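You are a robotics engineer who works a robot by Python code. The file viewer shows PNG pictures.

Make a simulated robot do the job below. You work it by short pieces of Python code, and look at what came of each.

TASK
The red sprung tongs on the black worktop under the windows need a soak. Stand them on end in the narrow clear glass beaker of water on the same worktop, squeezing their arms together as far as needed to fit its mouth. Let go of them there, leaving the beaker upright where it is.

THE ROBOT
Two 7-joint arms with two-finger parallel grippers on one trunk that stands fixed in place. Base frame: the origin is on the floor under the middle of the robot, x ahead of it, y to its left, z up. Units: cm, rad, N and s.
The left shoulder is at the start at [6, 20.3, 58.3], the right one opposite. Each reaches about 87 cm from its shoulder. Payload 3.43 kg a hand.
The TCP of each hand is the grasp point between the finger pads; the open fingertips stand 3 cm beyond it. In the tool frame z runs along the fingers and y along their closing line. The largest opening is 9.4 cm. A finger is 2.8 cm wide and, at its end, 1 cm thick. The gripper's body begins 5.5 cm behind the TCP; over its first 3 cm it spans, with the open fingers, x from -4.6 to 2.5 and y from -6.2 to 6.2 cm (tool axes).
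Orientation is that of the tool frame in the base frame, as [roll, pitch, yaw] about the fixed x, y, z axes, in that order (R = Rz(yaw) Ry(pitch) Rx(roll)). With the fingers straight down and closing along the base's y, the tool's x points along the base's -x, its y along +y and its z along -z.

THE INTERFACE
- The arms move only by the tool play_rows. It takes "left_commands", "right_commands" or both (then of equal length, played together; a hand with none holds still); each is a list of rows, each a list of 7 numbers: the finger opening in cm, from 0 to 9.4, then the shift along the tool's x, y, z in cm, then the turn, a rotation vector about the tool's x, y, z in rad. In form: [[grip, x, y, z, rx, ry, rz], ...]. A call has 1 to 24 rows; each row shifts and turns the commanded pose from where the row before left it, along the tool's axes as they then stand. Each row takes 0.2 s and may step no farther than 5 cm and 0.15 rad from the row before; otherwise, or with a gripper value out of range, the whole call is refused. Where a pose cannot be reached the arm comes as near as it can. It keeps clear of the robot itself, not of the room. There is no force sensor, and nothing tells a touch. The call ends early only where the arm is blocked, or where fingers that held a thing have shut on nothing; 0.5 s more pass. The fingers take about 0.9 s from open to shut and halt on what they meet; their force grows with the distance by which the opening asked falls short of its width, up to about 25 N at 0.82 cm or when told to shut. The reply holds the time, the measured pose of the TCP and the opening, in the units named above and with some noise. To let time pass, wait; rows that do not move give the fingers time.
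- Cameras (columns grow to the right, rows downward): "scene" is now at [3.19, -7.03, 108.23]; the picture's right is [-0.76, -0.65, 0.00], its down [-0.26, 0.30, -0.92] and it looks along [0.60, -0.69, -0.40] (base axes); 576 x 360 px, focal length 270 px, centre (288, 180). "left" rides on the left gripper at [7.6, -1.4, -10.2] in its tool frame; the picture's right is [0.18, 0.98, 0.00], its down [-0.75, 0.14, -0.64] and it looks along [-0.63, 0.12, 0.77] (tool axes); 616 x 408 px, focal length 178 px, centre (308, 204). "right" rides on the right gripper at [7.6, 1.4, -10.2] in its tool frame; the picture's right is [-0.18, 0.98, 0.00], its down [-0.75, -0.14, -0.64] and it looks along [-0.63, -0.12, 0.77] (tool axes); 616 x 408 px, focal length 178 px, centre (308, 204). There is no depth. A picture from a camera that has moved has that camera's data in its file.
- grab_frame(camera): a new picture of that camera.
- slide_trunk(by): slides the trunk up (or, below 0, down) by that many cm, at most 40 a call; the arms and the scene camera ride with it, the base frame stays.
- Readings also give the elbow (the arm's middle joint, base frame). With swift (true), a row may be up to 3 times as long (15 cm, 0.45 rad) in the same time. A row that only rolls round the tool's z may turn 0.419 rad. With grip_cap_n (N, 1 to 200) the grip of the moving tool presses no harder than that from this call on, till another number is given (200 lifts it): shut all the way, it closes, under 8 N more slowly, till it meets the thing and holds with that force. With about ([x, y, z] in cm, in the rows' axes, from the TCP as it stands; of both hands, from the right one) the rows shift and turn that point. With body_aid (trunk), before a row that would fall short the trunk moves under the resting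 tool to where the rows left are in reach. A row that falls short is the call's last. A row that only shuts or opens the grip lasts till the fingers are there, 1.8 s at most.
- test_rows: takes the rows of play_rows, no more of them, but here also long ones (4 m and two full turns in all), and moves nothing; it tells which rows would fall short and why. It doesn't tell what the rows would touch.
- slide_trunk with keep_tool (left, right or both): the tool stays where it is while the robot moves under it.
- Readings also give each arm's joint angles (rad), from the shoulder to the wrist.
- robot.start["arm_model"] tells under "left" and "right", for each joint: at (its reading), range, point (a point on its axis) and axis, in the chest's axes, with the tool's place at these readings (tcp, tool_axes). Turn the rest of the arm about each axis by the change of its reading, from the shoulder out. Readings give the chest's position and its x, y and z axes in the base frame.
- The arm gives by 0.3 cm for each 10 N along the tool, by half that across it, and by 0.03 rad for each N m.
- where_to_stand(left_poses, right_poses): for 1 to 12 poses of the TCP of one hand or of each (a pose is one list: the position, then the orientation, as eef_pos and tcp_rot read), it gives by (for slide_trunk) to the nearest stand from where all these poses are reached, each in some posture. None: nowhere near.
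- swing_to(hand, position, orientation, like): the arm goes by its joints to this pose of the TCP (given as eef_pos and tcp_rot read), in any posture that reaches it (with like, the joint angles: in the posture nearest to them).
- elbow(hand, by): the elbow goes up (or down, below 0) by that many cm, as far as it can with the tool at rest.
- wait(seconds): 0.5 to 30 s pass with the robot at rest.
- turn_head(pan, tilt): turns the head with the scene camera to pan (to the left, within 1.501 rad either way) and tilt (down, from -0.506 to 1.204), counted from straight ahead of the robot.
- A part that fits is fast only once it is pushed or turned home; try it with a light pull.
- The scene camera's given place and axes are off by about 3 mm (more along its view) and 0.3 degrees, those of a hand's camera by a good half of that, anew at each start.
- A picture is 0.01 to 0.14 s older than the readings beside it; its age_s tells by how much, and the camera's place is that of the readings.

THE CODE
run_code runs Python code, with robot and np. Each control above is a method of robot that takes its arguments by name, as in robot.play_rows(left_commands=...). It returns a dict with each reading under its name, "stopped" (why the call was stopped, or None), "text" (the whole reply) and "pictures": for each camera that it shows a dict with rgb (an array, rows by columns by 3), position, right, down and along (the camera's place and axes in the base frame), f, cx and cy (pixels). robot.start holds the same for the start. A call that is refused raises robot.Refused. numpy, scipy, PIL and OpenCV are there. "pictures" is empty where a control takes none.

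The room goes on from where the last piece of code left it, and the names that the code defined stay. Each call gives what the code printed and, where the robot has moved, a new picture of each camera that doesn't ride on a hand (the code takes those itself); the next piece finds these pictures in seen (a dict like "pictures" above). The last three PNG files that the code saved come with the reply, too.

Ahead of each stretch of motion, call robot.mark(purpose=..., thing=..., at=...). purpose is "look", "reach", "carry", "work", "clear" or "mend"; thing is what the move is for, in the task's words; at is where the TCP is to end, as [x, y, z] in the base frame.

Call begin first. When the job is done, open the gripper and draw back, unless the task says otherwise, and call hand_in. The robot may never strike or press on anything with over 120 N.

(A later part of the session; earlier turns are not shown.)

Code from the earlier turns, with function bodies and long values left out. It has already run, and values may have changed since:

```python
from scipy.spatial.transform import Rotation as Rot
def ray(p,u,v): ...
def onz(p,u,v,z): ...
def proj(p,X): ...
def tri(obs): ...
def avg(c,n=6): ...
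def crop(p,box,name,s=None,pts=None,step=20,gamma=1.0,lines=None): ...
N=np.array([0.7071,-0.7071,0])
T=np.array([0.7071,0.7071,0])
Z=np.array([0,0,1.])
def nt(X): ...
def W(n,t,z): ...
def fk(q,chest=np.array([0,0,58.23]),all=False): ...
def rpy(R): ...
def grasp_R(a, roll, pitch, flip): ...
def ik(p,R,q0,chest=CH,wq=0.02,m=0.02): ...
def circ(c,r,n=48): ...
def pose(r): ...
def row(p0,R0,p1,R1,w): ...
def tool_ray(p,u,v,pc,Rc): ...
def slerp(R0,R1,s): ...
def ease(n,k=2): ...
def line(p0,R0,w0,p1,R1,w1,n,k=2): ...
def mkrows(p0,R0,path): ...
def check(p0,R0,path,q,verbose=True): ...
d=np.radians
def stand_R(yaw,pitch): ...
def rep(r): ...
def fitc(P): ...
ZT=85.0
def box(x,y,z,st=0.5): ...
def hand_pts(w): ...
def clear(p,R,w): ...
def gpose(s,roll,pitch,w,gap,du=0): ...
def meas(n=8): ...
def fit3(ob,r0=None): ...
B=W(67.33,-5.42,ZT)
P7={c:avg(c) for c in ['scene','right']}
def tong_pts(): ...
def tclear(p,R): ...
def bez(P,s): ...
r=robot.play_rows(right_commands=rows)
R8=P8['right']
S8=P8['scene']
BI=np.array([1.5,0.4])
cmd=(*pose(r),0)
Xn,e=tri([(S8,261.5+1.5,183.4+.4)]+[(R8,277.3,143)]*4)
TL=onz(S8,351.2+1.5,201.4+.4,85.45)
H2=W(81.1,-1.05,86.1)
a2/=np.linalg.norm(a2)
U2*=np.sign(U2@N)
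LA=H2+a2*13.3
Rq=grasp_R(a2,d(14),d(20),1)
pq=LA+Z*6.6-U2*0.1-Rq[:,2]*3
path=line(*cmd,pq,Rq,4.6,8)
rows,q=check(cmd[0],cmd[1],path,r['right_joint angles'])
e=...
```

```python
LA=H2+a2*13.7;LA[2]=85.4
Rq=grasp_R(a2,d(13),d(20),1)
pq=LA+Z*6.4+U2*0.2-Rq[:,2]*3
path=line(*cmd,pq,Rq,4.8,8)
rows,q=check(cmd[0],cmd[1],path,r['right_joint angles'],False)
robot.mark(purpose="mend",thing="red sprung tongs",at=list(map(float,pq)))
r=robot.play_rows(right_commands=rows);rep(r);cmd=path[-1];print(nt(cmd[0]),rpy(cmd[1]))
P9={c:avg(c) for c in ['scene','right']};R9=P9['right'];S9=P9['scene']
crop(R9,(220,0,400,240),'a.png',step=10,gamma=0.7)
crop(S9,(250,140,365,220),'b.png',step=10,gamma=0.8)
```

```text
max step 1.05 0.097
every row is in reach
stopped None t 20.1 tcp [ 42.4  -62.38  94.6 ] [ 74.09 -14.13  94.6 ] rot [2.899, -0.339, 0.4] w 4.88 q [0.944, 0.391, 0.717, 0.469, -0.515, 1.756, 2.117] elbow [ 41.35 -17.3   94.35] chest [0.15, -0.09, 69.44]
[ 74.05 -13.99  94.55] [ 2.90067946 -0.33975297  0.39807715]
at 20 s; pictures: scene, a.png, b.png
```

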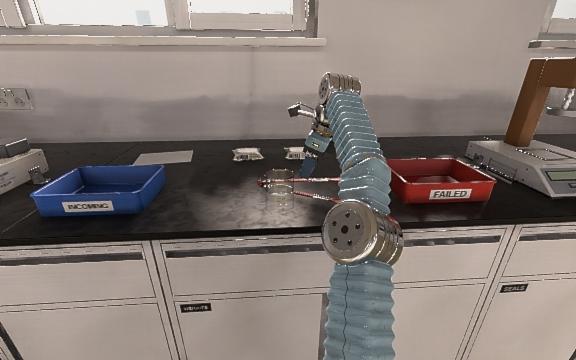

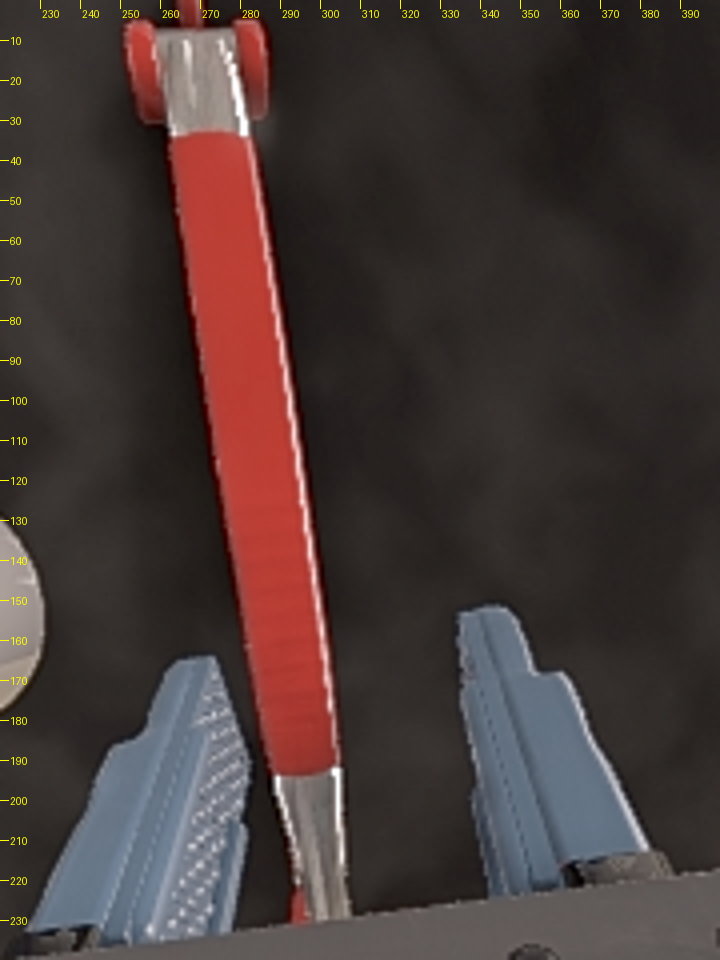

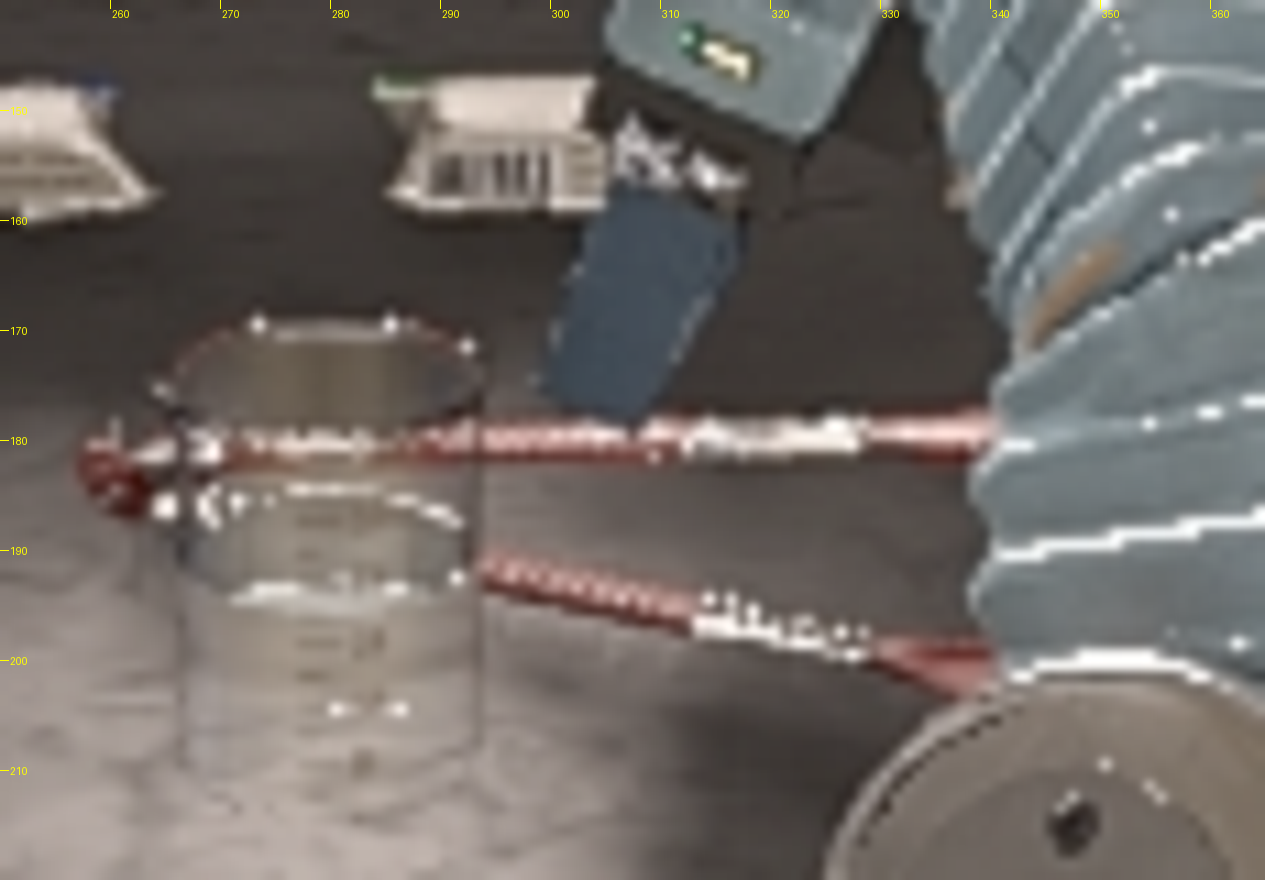

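```python
Xu,e=tri([(S9,312+1.5,179.8+.4)]+[(R9,296.4,193)]*6);print('upper sleeve end',nt(Xu),e[:2])
Xk,e=tri([(S9,261+1.5,184.6+.4)]+[(R9,256.3,17.5)]*6);print('near knob',nt(Xk),e[:2])
H2=onz(R9,269.8,17,85.95);print(nt(H2),nt(onz(R9,272,33,86.9)),np.linalg.norm(Xu-H2))
print('lower sleeve end',nt(onz(S9,313+1.5,195.5+.4,85.35)))
print('widths',np.linalg.norm(onz(R9,287.8,193.6,Xu[2])-onz(R9,305,192,Xu[2])),np.linalg.norm(onz(R9,251,17,85.9)-onz(R9,287.5,16,85.9)),np.linalg.norm(onz(R9,271,100,88)-onz(R9,293,98,88)))
a2=Xu-H2;a2[2]=0;a2/=np.linalg.norm(a2);U2=np.cross(Z,a2);U2*=np.sign(U2@N);print(nt(a2*100))
```

```text
upper sleeve end [ 73.09 -14.5   90.2 ] [array([ 0.5, -0.1]), array([-0.2, -0.2])]
near knob [80.03 -0.45 85.98] [array([0.1, 0. ]), array([-0. , -0.1])]
[81.08 -1.05 85.95] [80.21 -2.42 86.9 ] 16.216214818137804
lower sleeve end [ 73.2  -14.84  85.35]
widths 1.6852454237994472 3.3200002433865095 2.0620479931221
[-51.11 -85.95   0.  ]
at 20 s; pictures: none, as the robot has not moved
```

```python
def ell(c,r,n=14):
    t,p=np.meshgrid(np.linspace(0,np.pi,n),np.linspace(0,2*np.pi,2*n));return np.stack([np.cos(t).ravel(),(np.sin(t)*np.cos(p)).ravel(),(np.sin(t)*np.sin(p)).ravel()],1)*r+c
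def arm_pts(): return np.vstack([ell([23.2,0,0],[2.7,1.65,0.45]),box((0,15.8),(-.95,.95),(-.2,.2)),box((15.8,21),(-.6,.6),(-.15,.15))])
lo=arm_pts()+[0,0,-0.62];up=arm_pts()@Rot.from_rotvec([0,-d(12.3),0]).as_matrix().T+[0,0,0.75]
TM=np.vstack([lo,up,ell([0,1.25,0],[.85,.4,.85]),ell([0,-1.25,0],[.85,.4,.85]),ell([-1.3,0,0],[.9,.3,.5])])
F2=np.stack([a2,U2,Z],1);print(np.linalg.det(F2))
UP=H2+a2*14.0;UP[2]=89.65
Rk=grasp_R(a2,d(5),d(20),1);pk=UP-Rk[:,2]*1.1
pathA=line(*cmd,pk,Rk,3.8,6)
rowsA,q=check(cmd[0],cmd[1],pathA,r['right_joint angles'])
for p,R,w in pathA:
    X=(TM@F2.T+H2-p)@R;m=(abs(X[:,0])<1.6)&(X[:,2]<3.3)
    print(clear(p,R,w),w/2-abs(X[m,1]).max() if m.any() else None)
hp=F2.T@(pk-H2);hR=F2.T@Rk
a3=W(-0.156,-0.988,0);a3/=np.linalg.norm(a3);dy=np.arctan2(np.cross(a2,a3)[2],a2@a3)
H3=W(74.3,-9.3,0)
def smooth(s): s=np.clip(s,0,1);return s*s*(3-2*s)
pathB=[];n=16
for i in range(1,n+1):
    s=i/n;sm=smooth(s/0.8);sr=smooth((s-0.12)/0.88)
    F=Rot.from_rotvec(Z*dy*sm).as_matrix()@F2@Rot.from_rotvec([d(60)*sr,0,0]).as_matrix()
    Hh=H2+(H3-H2)*sm;Hh[2]=ZT+0.1+0.6*min(1,i/2)*min(1,(n-i)/3)-(TM@F.T)[:,2].min()
    pathB.append((Hh+F@hp,F@hR,0))
    X=TM@F.T+Hh
    print(i,clear(pathB[-1][0],pathB[-1][1],1.8),(np.linalg.norm(X[:,:2]-B[:2],axis=1).min()-3.5).round(1),(X@T).min().round(1),(X@N).min().round(1))
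F3=F;H3=Hh
rowsAB,q=check(cmd[0],cmd[1],pathA+pathB,r['right_joint angles'])
```

```text
1.0
max step 0.98 0.039
[ 74.02 -13.94  94.22] [ 0.96  0.39  0.72  0.5  -0.5   1.74  2.13] 0.0 elbow [ 41. -17.  94.]
[ 73.96 -13.83  93.58] [ 0.98  0.39  0.72  0.53 -0.48  1.73  2.16] 0.0 elbow [ 41. -18.  95.]
[ 73.86 -13.68  92.61] [ 1.01  0.38  0.73  0.58 -0.45  1.72  2.19] 0.0 elbow [ 41. -18.  95.]
[ 73.76 -13.52  91.65] [ 1.03  0.38  0.73  0.62 -0.42  1.71  2.21] 0.0 elbow [ 41. -18.  95.]
[ 73.69 -13.42  91.  ] [ 1.05  0.37  0.73  0.64 -0.41  1.7   2.23] 0.0 elbow [ 41. -19.  95.]
[ 73.66 -13.36  90.68] [ 1.05  0.37  0.73  0.65 -0.4   1.7   2.24] 0.0 elbow [ 41. -19.  95.]
every row is in reach
[ 2.99  5.29  4.89 12.24] None
[ 2.93  4.72  4.4  11.73] 0.2007385526569987
[ 2.84  3.86  3.66 10.96] 0.5134180068735412
[ 2.76  3.    2.93 10.19] 0.7398028599472046
[2.7  2.43 2.46 9.67] 0.865812591254512
[2.67 2.14 2.24 9.41] 0.9003376709816543
1 [3.74 2.74 2.76 9.93] 5.2 -23.7 67.3
2 [ 4.04  3.04  3.32 10.23] 5.3 -24.3 67.3
3 [ 4.5   3.02  3.74 10.13] 5.3 -25.2 67.5
4 [5.1  2.95 4.28 9.89] 5.3 -26.4 67.5
5 [5.86 2.85 5.06 9.5 ] 5.2 -27.7 67.3
6 [6.75 2.75 6.11 8.98] 4.9 -29.1 67.0
7 [7.74 2.64 7.41 8.34] 4.6 -30.4 66.6
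8 [8.78 2.53 7.59 7.58] 4.1 -31.7 66.3
9 [9.77 2.39 7.43 6.71] 3.5 -32.8 66.0
10 [10.66  2.25  7.67  5.79] 3.2 -33.7 65.7
11 [11.34  2.1   8.16  4.85] 3.1 -34.4 65.4
12 [11.73  1.95  8.65  3.95] 3.0 -34.8 65.1
13 [11.84  1.82  8.84  3.16] 3.0 -35.0 64.9
14 [11.84  1.51  8.84  2.33] 3.1 -35.0 64.8
15 [11.85  1.24  8.84  1.72] 3.1 -35.0 64.7
16 [11.85  1.02  8.82  1.37] 3.1 -35.0 64.6
max step 1.25 0.118
[ 74.02 -13.94  94.22] [ 0.96  0.39  0.72  0.5  -0.5   1.74  2.13] 0.0 elbow [ 41. -17.  94.]
[ 73.96 -13.83  93.58] [ 0.98  0.39  0.72  0.53 -0.48  1.73  2.16] 0.0 elbow [ 41. -18.  95.]
[ 73.86 -13.68  92.61] [ 1.01  0.38  0.73  0.58 -0.45  1.72  2.19] 0.0 elbow [ 41. -18.  95.]
[ 73.76 -13.52  91.65] [ 1.03  0.38  0.73  0.62 -0.42  1.71  2.21] 0.0 elbow [ 41. -18.  95.]
[ 73.69 -13.42  91.  ] [ 1.05  0.37  0.73  0.64 -0.41  1.7   2.23] 0.0 elbow [ 41. -19.  95.]
[ 73.66 -13.36  90.68] [ 1.05  0.37  0.73  0.65 -0.4   1.7   2.24] 0.0 elbow [ 41. -19.  95.]
[ 73.62 -13.56  91.2 ] [ 1.03  0.39  0.73  0.6  -0.41  1.74  2.23] 0.0 elbow [ 41. -18.  94.]
[ 73.52 -14.09  91.5 ] [ 1.02  0.41  0.73  0.55 -0.42  1.77  2.2 ] 0.0 elbow [ 42. -18.  94.]
[ 73.3  -14.85  91.49] [ 1.06  0.39  0.74  0.59 -0.4   1.75  2.15] 0.0 elbow [ 41. -19.  94.]
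[ 72.93 -15.75  91.49] [ 1.15  0.33  0.75  0.68 -0.35  1.68  2.09] 0.0 elbow [ 39. -20.  95.]
[ 72.45 -16.77  91.48] [ 1.26  0.25  0.76  0.81 -0.28  1.57  2.  ] 0.0 elbow [ 37. -21.  97.]
[ 71.87 -17.84  91.47] [ 1.38  0.16  0.74  0.95 -0.17  1.44  1.88] 0.0 elbow [ 34. -20.  98.]
[ 71.24 -18.92  91.42] [ 1.48  0.05  0.69  1.09 -0.02  1.3   1.71] 0.0 elbow [ 32. -19. 100.]
[ 70.59 -19.97  91.33] [ 1.53 -0.05  0.6   1.22  0.15  1.16  1.52] 0.0 elbow [ 29. -18. 101.]
[ 69.97 -20.95  91.18] [ 1.53 -0.13  0.49  1.35  0.31  1.04  1.32] 0.0 elbow [ 27. -16. 102.]
[ 69.4  -21.79  90.98] [ 1.5  -0.19  0.39  1.47  0.47  0.93  1.11] 0.0 elbow [ 25. -15. 103.]
[ 68.91 -22.43  90.73] [ 1.46 -0.23  0.3   1.58  0.62  0.83  0.91] 0.0 elbow [ 24. -15. 103.]
[ 68.53 -22.82  90.45] [ 1.4  -0.27  0.22  1.67  0.77  0.75  0.72] 0.0 elbow [ 23. -15. 103.]
[ 68.27 -22.9   90.18] [ 1.34 -0.29  0.16  1.75  0.9   0.67  0.55] 0.0 elbow [ 22. -15. 104.]
[ 68.1  -22.88  89.75] [ 1.29 -0.31  0.11  1.81  1.03  0.61  0.39] 0.0 elbow [ 21. -15. 104.]
[ 68.   -22.86  89.39] [ 1.25 -0.31  0.07  1.86  1.13  0.57  0.27] 0.0 elbow [ 21. -15. 104.]
[ 67.97 -22.85  89.13] [ 1.23 -0.31  0.06  1.88  1.17  0.56  0.22] 0.0 elbow [ 21. -15. 104.]
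every row is in reach
at 20 s; pictures: scene
```

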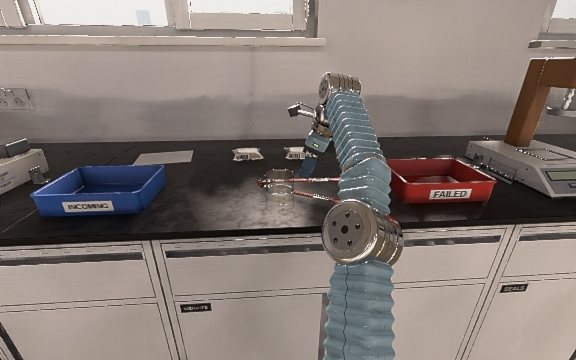

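```python
pathA=[(p-U2*0.5*k,R,w) for (p,R,w),k in zip(line(*cmd,pk,Rk,3.6,6),[0.7,1,0.8,0.4,0.1,0])]
pathA+=[(pk,Rk,0)]
robot.mark(purpose="mend",thing="red sprung tongs",at=list(map(float,pk)))
r=robot.play_rows(right_commands=mkrows(cmd[0],cmd[1],pathA),grip_cap_n=15);rep(r);cmd=pathA[-1];print(nt(cmd[0]),rpy(cmd[1]))
def look(b1=(200,0,420,240),b2=(250,140,400,230),pts=None):
    global Pl,Rl,Sl
    Pl={c:avg(c,4) for c in ['scene','right']};Rl=Pl['right'];Sl=Pl['scene']
    crop(Rl,b1,'a.png',step=20,gamma=0.7,pts=None if pts is None else proj(Rl,pts))
    crop(Sl,b2,'b.png',step=10,gamma=0.8,pts=None if pts is None else proj(Sl,pts)-BI)
look()
```

```text
stopped None t 22.8 tcp [ 42.62 -61.79  90.59] [ 73.83 -13.56  90.59] rot [3.053, -0.348, 0.282] w 2.16 q [1.045, 0.379, 0.719, 0.625, -0.391, 1.717, 2.231] elbow [ 41.03 -18.57  94.29] chest [0.15, -0.09, 69.44]
[ 73.66 -13.36  90.68] [ 3.04875679 -0.34768118  0.2806949 ]
at 23 s; pictures: scene, a.png, b.png
```

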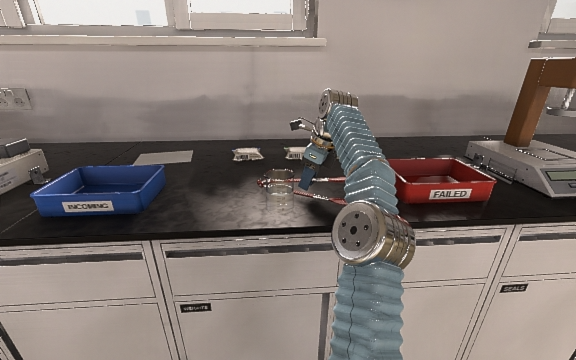

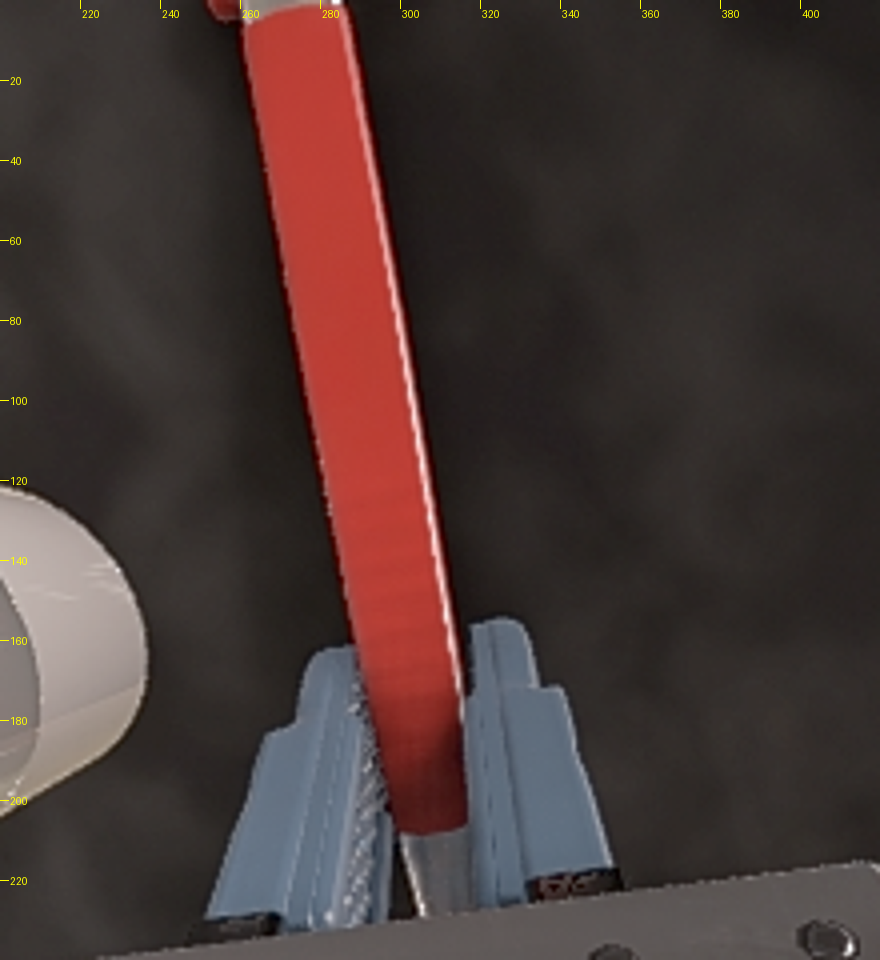

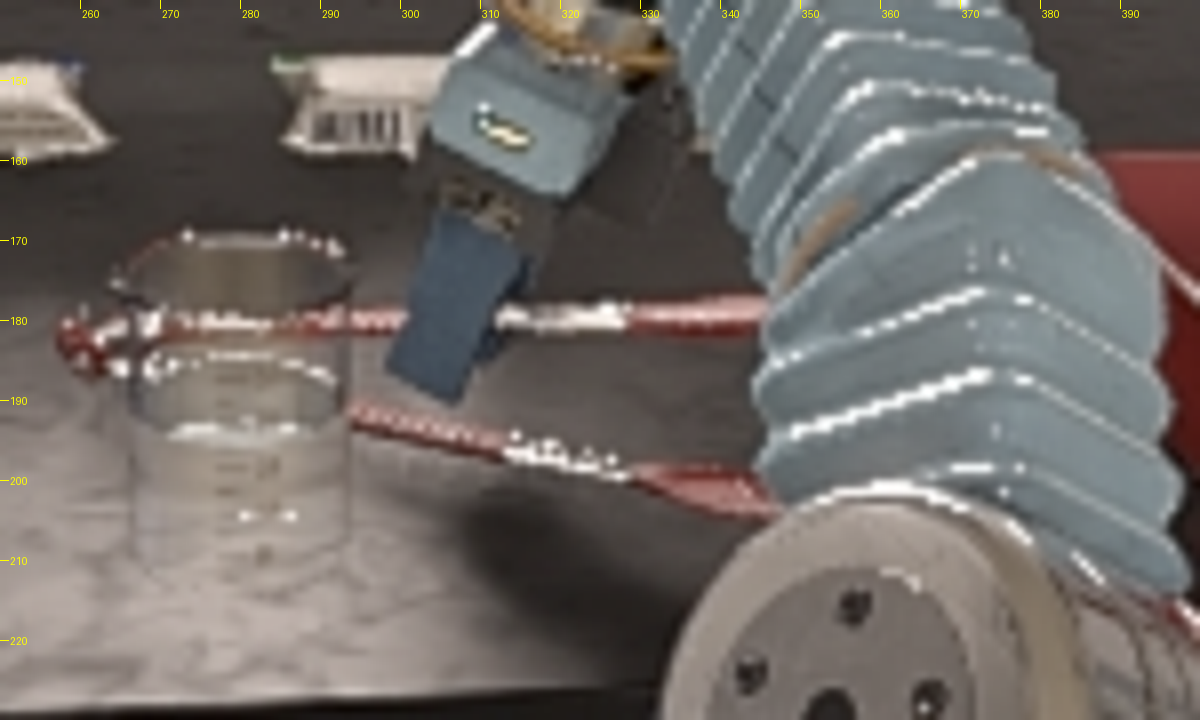

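```python
pathB2=[(p+np.array(W(-0.15,0.2,0.1))*min(1,(i+1)/4),R,w) for i,(p,R,w) in enumerate(pathB)]
robot.mark(purpose="mend",thing="red sprung tongs",at=list(map(float,pathB2[-1][0])))
r=robot.play_rows(right_commands=mkrows(cmd[0],cmd[1],pathB2));rep(r);cmd=pathB2[-1];print(nt(cmd[0]),rpy(cmd[1]))
key=np.array([[0,0,0],[15.8,0,-.62],[25.9,0,-.62],[15.8*np.cos(d(12.3)),0,.75+15.8*np.sin(d(12.3))],[25.9*np.cos(d(12.3)),0,.75+25.9*np.sin(d(12.3))],[0,1.25,0],[0,-1.25,0]])
look((100,0,500,300),(250,120,420,240),key@F3.T+H3)
print(clear(*pose(r),r['right_width']))
```

```text
stopped None t 26.5 tcp [ 31.76 -63.96  89.35] [ 67.68 -22.77  89.35] rot [1.979, -0.15, 0.951] w 0.34 q [1.37, -0.33, 0.145, 1.878, 1.236, 0.621, 0.187] elbow [ 21.03 -13.96 103.56] chest [0.08, -0.04, 69.36]
[ 67.82 -22.65  89.23] [ 1.9837823  -0.14505208  0.94742576]
[11.8   1.9   9.08  1.54]
at 27 s; pictures: scene, a.png, b.png
```

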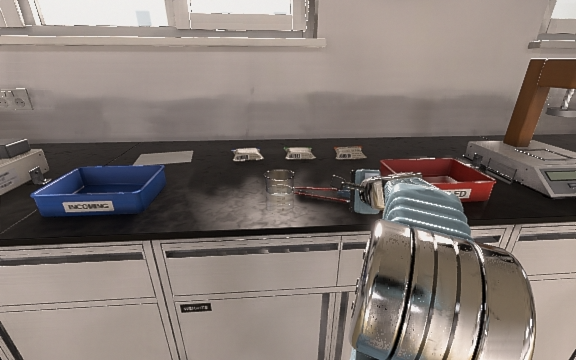

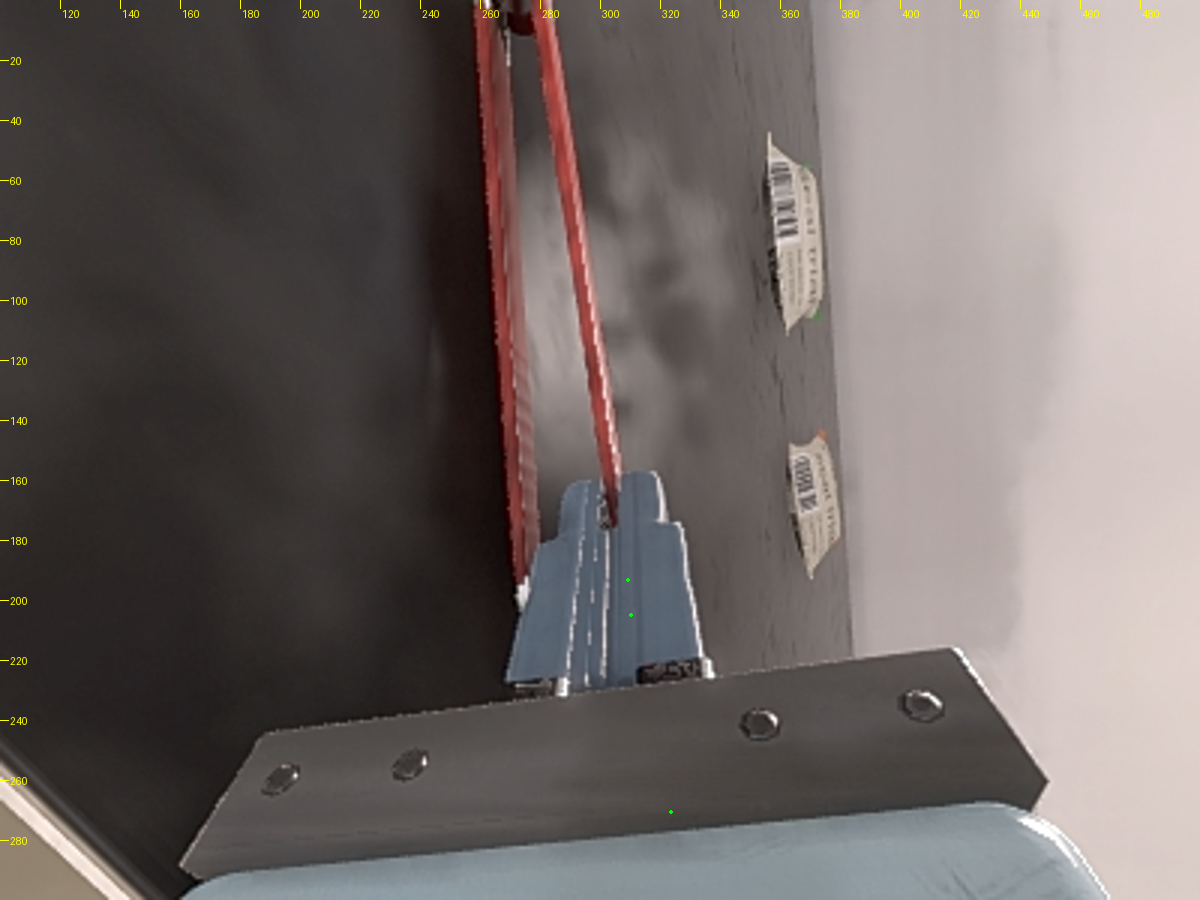

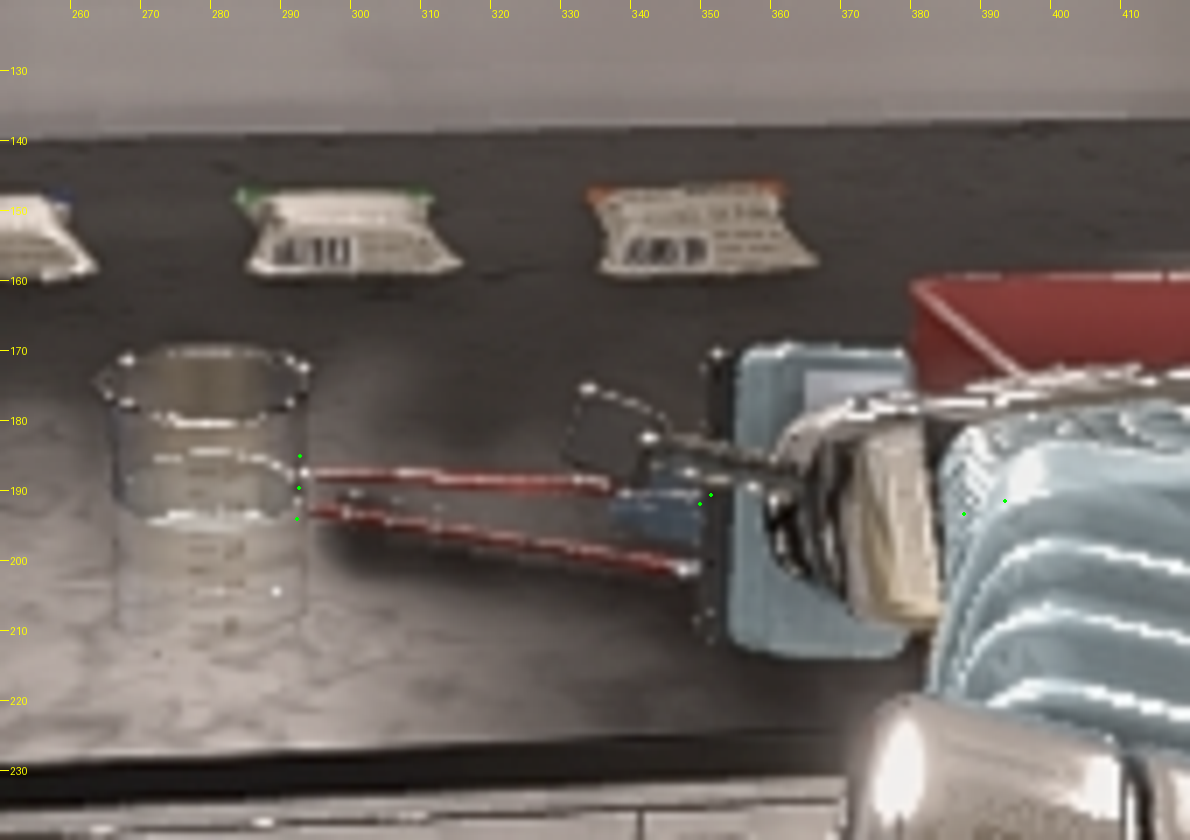

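```python
Sa=avg('scene',10);Ra=avg('right',10);pa,Rta=pose(r)
crop(Sa,(275,175,360,212),'a.png',step=5,gamma=0.8)
crop(Ra,(245,0,305,50),'b.png',step=5,gamma=0.7)
crop(Ra,(255,140,345,235),'c.png',step=5,gamma=0.7)
X,e=tri([(Sa,346.5+1.5,201+.4)]+[(Ra,274.5,194)]*4);print(nt(X),Rta.T@(X-pa),e[:2])
print(Rta.T@(Sa['position']-pa))
```

```text
[ 67.77 -22.64  86.24] [-0.35896747 -2.79461849  1.32886317] [array([-0.3,  0.1]), array([0.2, 0.2])]
[ 33.90811016   0.82998804 -61.75633883]
at 27 s; pictures: a.png, b.png, c.png
```

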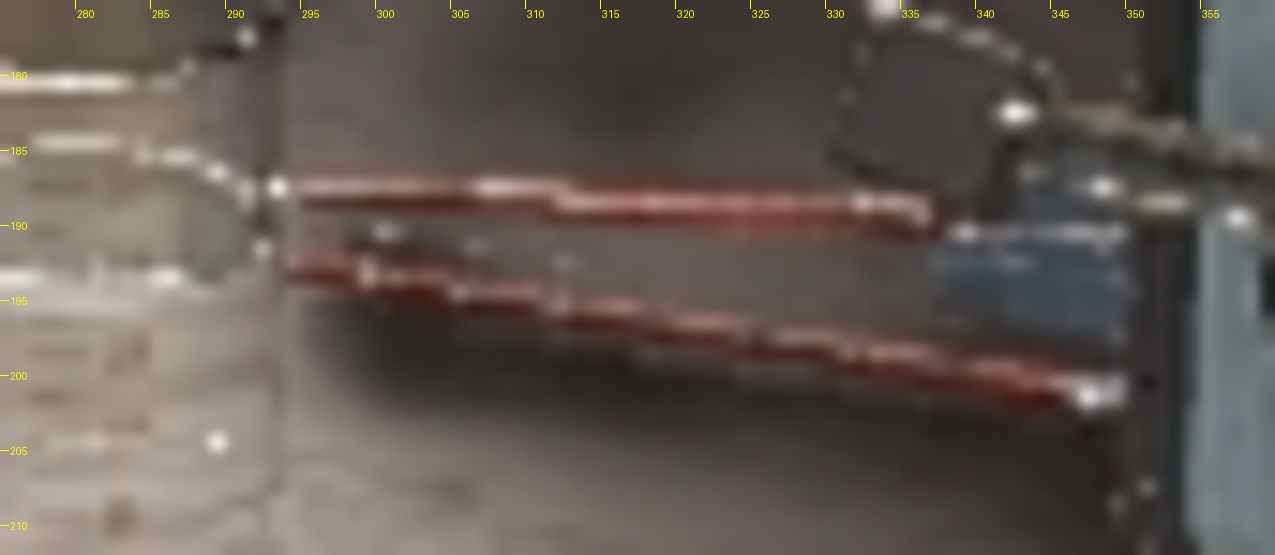

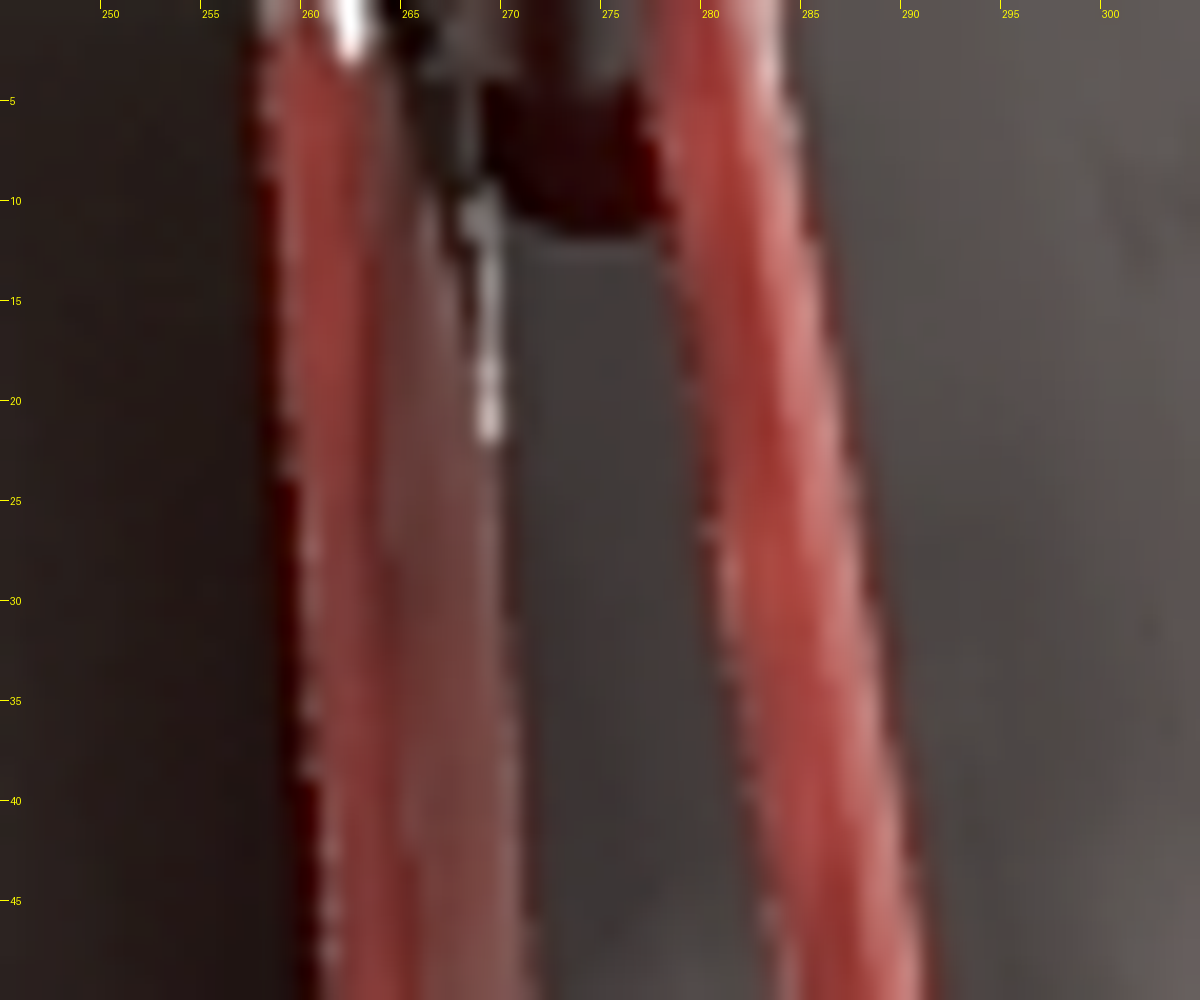

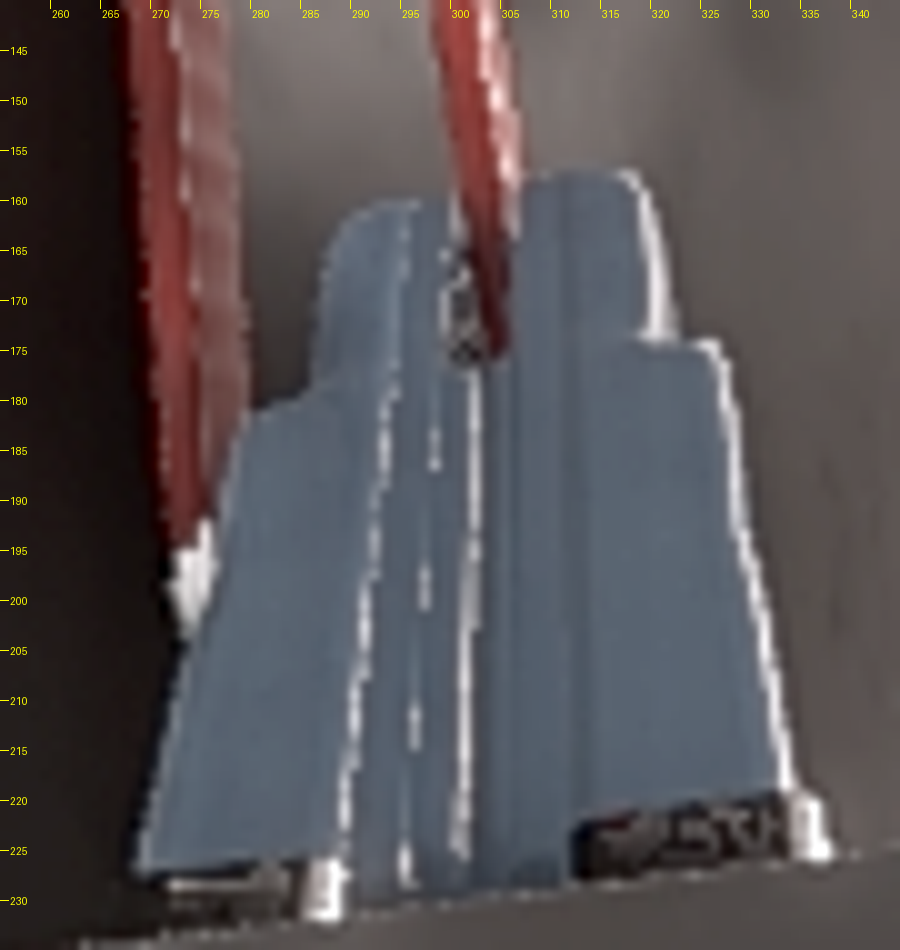

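```python
Xe=Rta.T@(X-pa)
print('sleeve len',np.linalg.norm(Xu-onz(R9,272,33,86.9)))
o,dd=tool_ray(Ra,261.5,3,pa,Rta)
for k in [15,16,17,18]:
    Y=o+dd*k;print(k,Y.round(2),np.linalg.norm(Y-Xe).round(2),(proj(Sa,pa+Rta@Y)-BI).round(1),np.degrees(np.arctan2(Y[2]-Xe[2],Y[0]-Xe[0])).round(1),nt(pa+Rta@Y))
o,dd=tool_ray(Ra,304,175.5,pa,Rta);print(o+dd*(1.4-o[0])/dd[0])
o,dd=tool_ray(Ra,304,158.5,pa,Rta);print(o+dd*(1.4-o[0])/dd[0])
```

```text
sleeve len 14.40964541441067
15 [10.29 -0.63  4.36] 11.28 [303.9 191.1] 15.9 [ 69.64 -11.77  88.6 ]
16 [10.47 -0.77  5.33] 11.72 [302.  191.4] 20.3 [ 70.43 -11.39  88.12]
17 [10.64 -0.91  6.31] 12.22 [300.1 191.8] 24.3 [ 71.22 -11.01  87.64]
18 [10.81 -1.05  7.28] 12.78 [298.3 192.2] 28.0 [ 72.01 -10.62  87.16]
[1.4        0.00738171 0.49633986]
[ 1.4        -0.03270616  3.1587526 ]
at 27 s; pictures: none, as the robot has not moved
```

```python
th=d(35);zc=2.1
ax_t=np.array([-np.cos(th),0,-np.sin(th)]);o_t=np.array([0,-1.,0]);Ft=np.stack([ax_t,np.cross(o_t,ax_t),o_t],1)
Htool=np.array([0,0,zc])-Ft@np.array([14.7,0,-0.62])
TMt=TM@Ft.T+Htool
print('hinge now',nt(pa+Rta@Htool))
U3=np.cross(Z,a3);U3*=np.sign(U3@N)
Hf=W(72.8,-9.3,86.7)
Rd=grasp_R(a3,0,th,1);pd=Hf-Rd@Htool
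pd[2]+=ZT+0.4-(hand_pts(0.5)@Rd.T+pd)[:,2].min();print(nt(pd),nt(pd+Rd@Htool))
n=13
pathC=[(p+Z*1.8*np.sin(np.pi*(i+1)/n)**0.7 if i<n-1 else p,R,0) for i,(p,R,w) in enumerate(line(*cmd,pd,Rd,0,n))]
for p,R,w in [cmd]+pathC:
    X=TMt@R.T+p
    print(clear(p,R,.5),'held',(X[:len(lo),2].min()-ZT).round(2),'free',(X[len(lo):2*len(lo),2].min()-ZT).round(2),'hinge',(X[2*len(lo):,2].min()-ZT).round(2),(np.linalg.norm(X[:,:2]-B[:2],axis=1).min()-3.5).round(1),(X@T).min().round(1),(X@N).min().round(1))
rowsC,q=check(cmd[0],cmd[1],pathC,r['right_joint angles'])
a4=W(-0.26,-0.966,0)
for roll,pitch in [(0,0),(0,5),(0,10),(3,0),(3,5),(0,-10)]:
    R=grasp_R(a4,d(roll),d(pitch),1);p=Hf+a4*12.3-R[:,2]*1.5;qq,e=ik(p,R,q);q2,e2=ik(p+Z*3.2,R,q);print(roll,pitch,qq.round(2),round(e,2),q2.round(2),round(e2,2))
```

```text
hinge now [74.9  -8.77 86.45]
[ 70.93 -25.11  88.66] [72.8  -9.3  86.94]
[11.71  1.71  8.79  1.47] held 1.22 free -2.27 hinge -0.07 3.3 -32.6 62.2
[11.75  2.26  9.01  2.29] held 1.77 free -1.61 hinge 0.48 3.2 -32.7 62.1
[11.84  2.46  9.26  2.99] held 1.95 free -1.22 hinge 0.67 3.1 -32.8 62.0
[11.96  2.49  9.61  3.78] held 1.98 free -0.89 hinge 0.74 2.9 -33.1 61.9
[12.08  2.48 10.05  4.5 ] held 1.99 free -0.57 hinge 0.8 2.7 -33.3 61.9
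[12.2   2.43 10.6   5.15] held 1.99 free -0.27 hinge 0.85 2.6 -33.5 61.8
[12.33  2.35 11.23  5.73] held 1.98 free -0.01 hinge 0.9 2.4 -33.8 61.8
[12.46  2.22 11.91  6.23] held 1.96 free 0.24 hinge 0.95 2.3 -34.0 61.9
[12.6   2.07 12.59  6.64] held 1.93 free 0.46 hinge 0.99 2.2 -34.2 61.9
[12.75  1.87 13.28  6.95] held 1.89 free 0.65 hinge 1.02 2.2 -34.4 62.0
[12.9   1.65 13.96  7.17] held 1.84 free 0.81 hinge 1.03 2.2 -34.6 62.2
[13.07  1.38 14.64  7.28] held 1.57 free 0.92 hinge 1.02 2.3 -34.8 62.4
[13.18  1.03 15.01  7.14] held 1.04 free 0.82 hinge 0.84 2.2 -34.9 62.5
[13.25  0.4  14.96  6.59] held 0.31 free 0.31 hinge 0.3 2.2 -35.0 62.6
max step 0.69 0.106
[ 67.91 -22.73  89.88] [ 1.4  -0.32  0.18  1.83  1.14  0.64  0.3 ] 0.0 elbow [ 21. -14. 104.]
[ 68.1  -22.88  90.23] [ 1.45 -0.3   0.22  1.76  1.02  0.71  0.45] 0.0 elbow [ 22. -14. 104.]
[ 68.38 -23.1   90.48] [ 1.51 -0.26  0.26  1.66  0.88  0.82  0.64] 0.0 elbow [ 24. -14. 103.]
[ 68.67 -23.32  90.65] [ 1.54 -0.21  0.3   1.55  0.76  0.93  0.8 ] 0.0 elbow [ 25. -15. 103.]
[ 68.95 -23.55  90.74] [ 1.55 -0.15  0.33  1.44  0.66  1.05  0.93] 0.0 elbow [ 27. -17. 102.]
[ 69.23 -23.77  90.76] [ 1.55 -0.08  0.36  1.32  0.57  1.16  1.06] 0.0 elbow [ 28. -18. 102.]
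[ 69.51 -23.99  90.71] [1.53 0.   0.38 1.19 0.48 1.29 1.17] 0.0 elbow [ 30. -20. 101.]
[ 69.8  -24.21  90.59] [1.49 0.09 0.39 1.04 0.41 1.42 1.27] 0.0 elbow [ 32. -21.  99.]
[ 70.08 -24.44  90.39] [1.44 0.19 0.4  0.89 0.35 1.57 1.37] 0.0 elbow [ 35. -23.  97.]
[ 70.36 -24.66  90.11] [1.37 0.31 0.39 0.69 0.29 1.73 1.47] 0.0 elbow [ 38. -24.  95.]
[ 70.65 -24.88  89.77] [1.25 0.49 0.37 0.34 0.24 1.97 1.58] 0.0 elbow [ 42. -24.  90.]
[ 70.84 -25.03  89.34] [ 1.34  0.53  0.72  0.34 -0.    1.99  1.66] 0.75 elbow [ 43. -24.  90.]
[ 70.93 -25.11  88.66] [ 1.35  0.54  0.74  0.36 -0.    1.99  1.67] 0.97 elbow [ 43. -25.  89.]
right hand would fall short: row 12 (row 12: joint 6 at its end (1 is at the shoulder); short by 0.4 cm and 0.052 rad; no clear posture reaches the last pose from here; it does with the tool turned by [-0.035, -0.471, -0.209] rad about the base axes; with body_aid the robot looks for a place from which the rows are in reach)
0 0 [ 1.02  0.4   0.55  0.58 -0.55  1.96  1.82] 0.0 [ 0.58  0.41 -0.48  0.45 -0.    1.99  1.62] 1.03
0 5 [ 1.09  0.39  0.59  0.6  -0.46  1.93  1.82] 0.0 [ 0.69  0.4  -0.3   0.44 -0.    1.99  1.66] 0.94
0 10 [ 1.16  0.37  0.62  0.62 -0.36  1.9   1.82] 0.0 [ 0.81  0.39 -0.1   0.44 -0.    1.99  1.69] 0.8
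3 0 [ 1.1   0.33  0.61  0.72 -0.54  1.86  1.85] 0.0 [ 0.59  0.42 -0.47  0.42 -0.01  1.99  1.62] 0.22
3 5 [ 1.16  0.32  0.63  0.73 -0.43  1.83  1.83] 0.0 [ 0.7   0.41 -0.29  0.41 -0.01  1.99  1.65] 0.14
0 -10 [ 0.83  0.41  0.32  0.57 -0.64  1.99  1.78] 0.0 [ 0.4   0.47 -0.8   0.45 -0.    1.99  1.55] 1.07
at 27 s; pictures: scene
```

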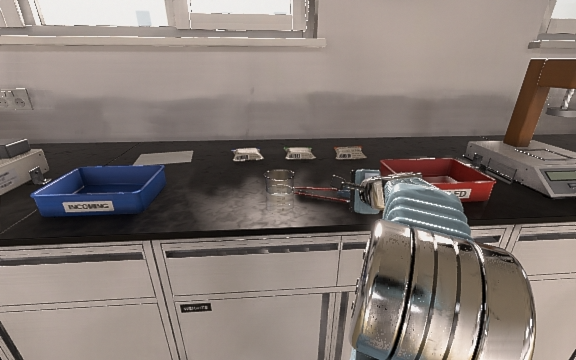

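```python
a3=W(-0.22,-0.975,0);a3/=np.linalg.norm(a3);U3=np.cross(Z,a3);U3*=np.sign(U3@N)
Hf=W(72.6,-10.0,86.7)
Rd=grasp_R(a3,d(7),d(33.5),1);pd=Hf-Rd@Htool
pd[2]+=ZT+0.0-(TMt@Rd.T+pd)[:,2].min();print(nt(pd),nt(pd+Rd@Htool))
n=12
pathC=[(p+Z*1.9*np.sin(np.pi*(i+1)/n)**0.7 if i<n-1 else p,R,0) for i,(p,R,w) in enumerate(line(*cmd,pd,Rd,0,n))]
ok=True
for p,R,w in pathC:
    X=TMt@R.T+p
    print(clear(p,R,.5),'held',(X[:len(lo),2].min()-ZT).round(2),'free',(X[len(lo):2*len(lo),2].min()-ZT).round(2),'hinge',(X[2*len(lo):,2].min()-ZT).round(2),(np.linalg.norm(X[:,:2]-B[:2],axis=1).min()-3.5).round(1),(X@T).min().round(1),(X@N).min().round(1))
    ok&=clear(p,R,.5).min()>0.25
rowsC=mkrows(cmd[0],cmd[1],pathC);tt=robot.test_rows(right_commands=rowsC)['text'];print(tt)
if ok and 'every row' in tt:
    robot.mark(purpose="mend",thing="red sprung tongs",at=list(map(float,pd)))
    r=robot.play_rows(right_commands=rowsC);rep(r);cmd=pathC[-1];print(nt(cmd[0]),rpy(cmd[1]))
    pm,Rm=pose(r)
    look((100,0,500,300),(250,120,420,240),(key@Ft.T+Htool)@Rm.T+pm)
```

```text
[ 69.46 -25.54  88.92] [ 72.6  -10.    86.73]
[11.77  2.35  9.06  2.36] held 1.86 free -1.54 hinge 0.58 3.2 -32.7 62.1
[11.89  2.6   9.38  3.11] held 2.12 free -1.1 hinge 0.85 3.1 -32.9 61.9
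[12.07  2.69  9.81  3.92] held 2.23 free -0.74 hinge 0.99 2.9 -33.2 61.6
[12.24  2.7  10.33  4.65] held 2.29 free -0.41 hinge 1.09 2.8 -33.5 61.4
[12.42  2.66 10.95  5.3 ] held 2.3 free -0.11 hinge 1.16 2.6 -33.8 61.2
[12.6   2.57 11.62  5.86] held 2.28 free 0.14 hinge 1.2 2.5 -34.1 61.1
[12.78  2.42 12.29  6.32] held 2.23 free 0.35 hinge 1.2 2.4 -34.3 61.0
[12.97  2.22 12.96  6.69] held 2.13 free 0.52 hinge 1.18 2.4 -34.6 60.9
[13.17  1.96 13.61  6.94] held 1.99 free 0.65 hinge 1.11 2.4 -34.9 60.8
[13.37  1.64 14.24  7.09] held 1.81 free 0.73 hinge 1.0 2.4 -35.1 60.8
[13.51  1.24 14.55  6.95] held 1.5 free 0.59 hinge 0.73 2.5 -35.3 60.8
[13.58  0.52 14.44  6.36] held 0.77 free 0.0 hinge 0.08 2.4 -35.4 60.8
every row is in reach
stopped None t 29.4 tcp [ 31.01 -67.23  89.18] [ 69.47 -25.61  89.18] rot [2.995, -0.587, 0.639] w 0.4 q [1.398, 0.307, 0.377, 0.7, 0.325, 1.777, 1.517] elbow [ 37.87 -23.94  94.79] chest [0.14, -0.15, 69.5]
[ 69.46 -25.54  88.92] [ 2.99539929 -0.57975971  0.64396296]
at 29 s; pictures: scene, a.png, b.png
```

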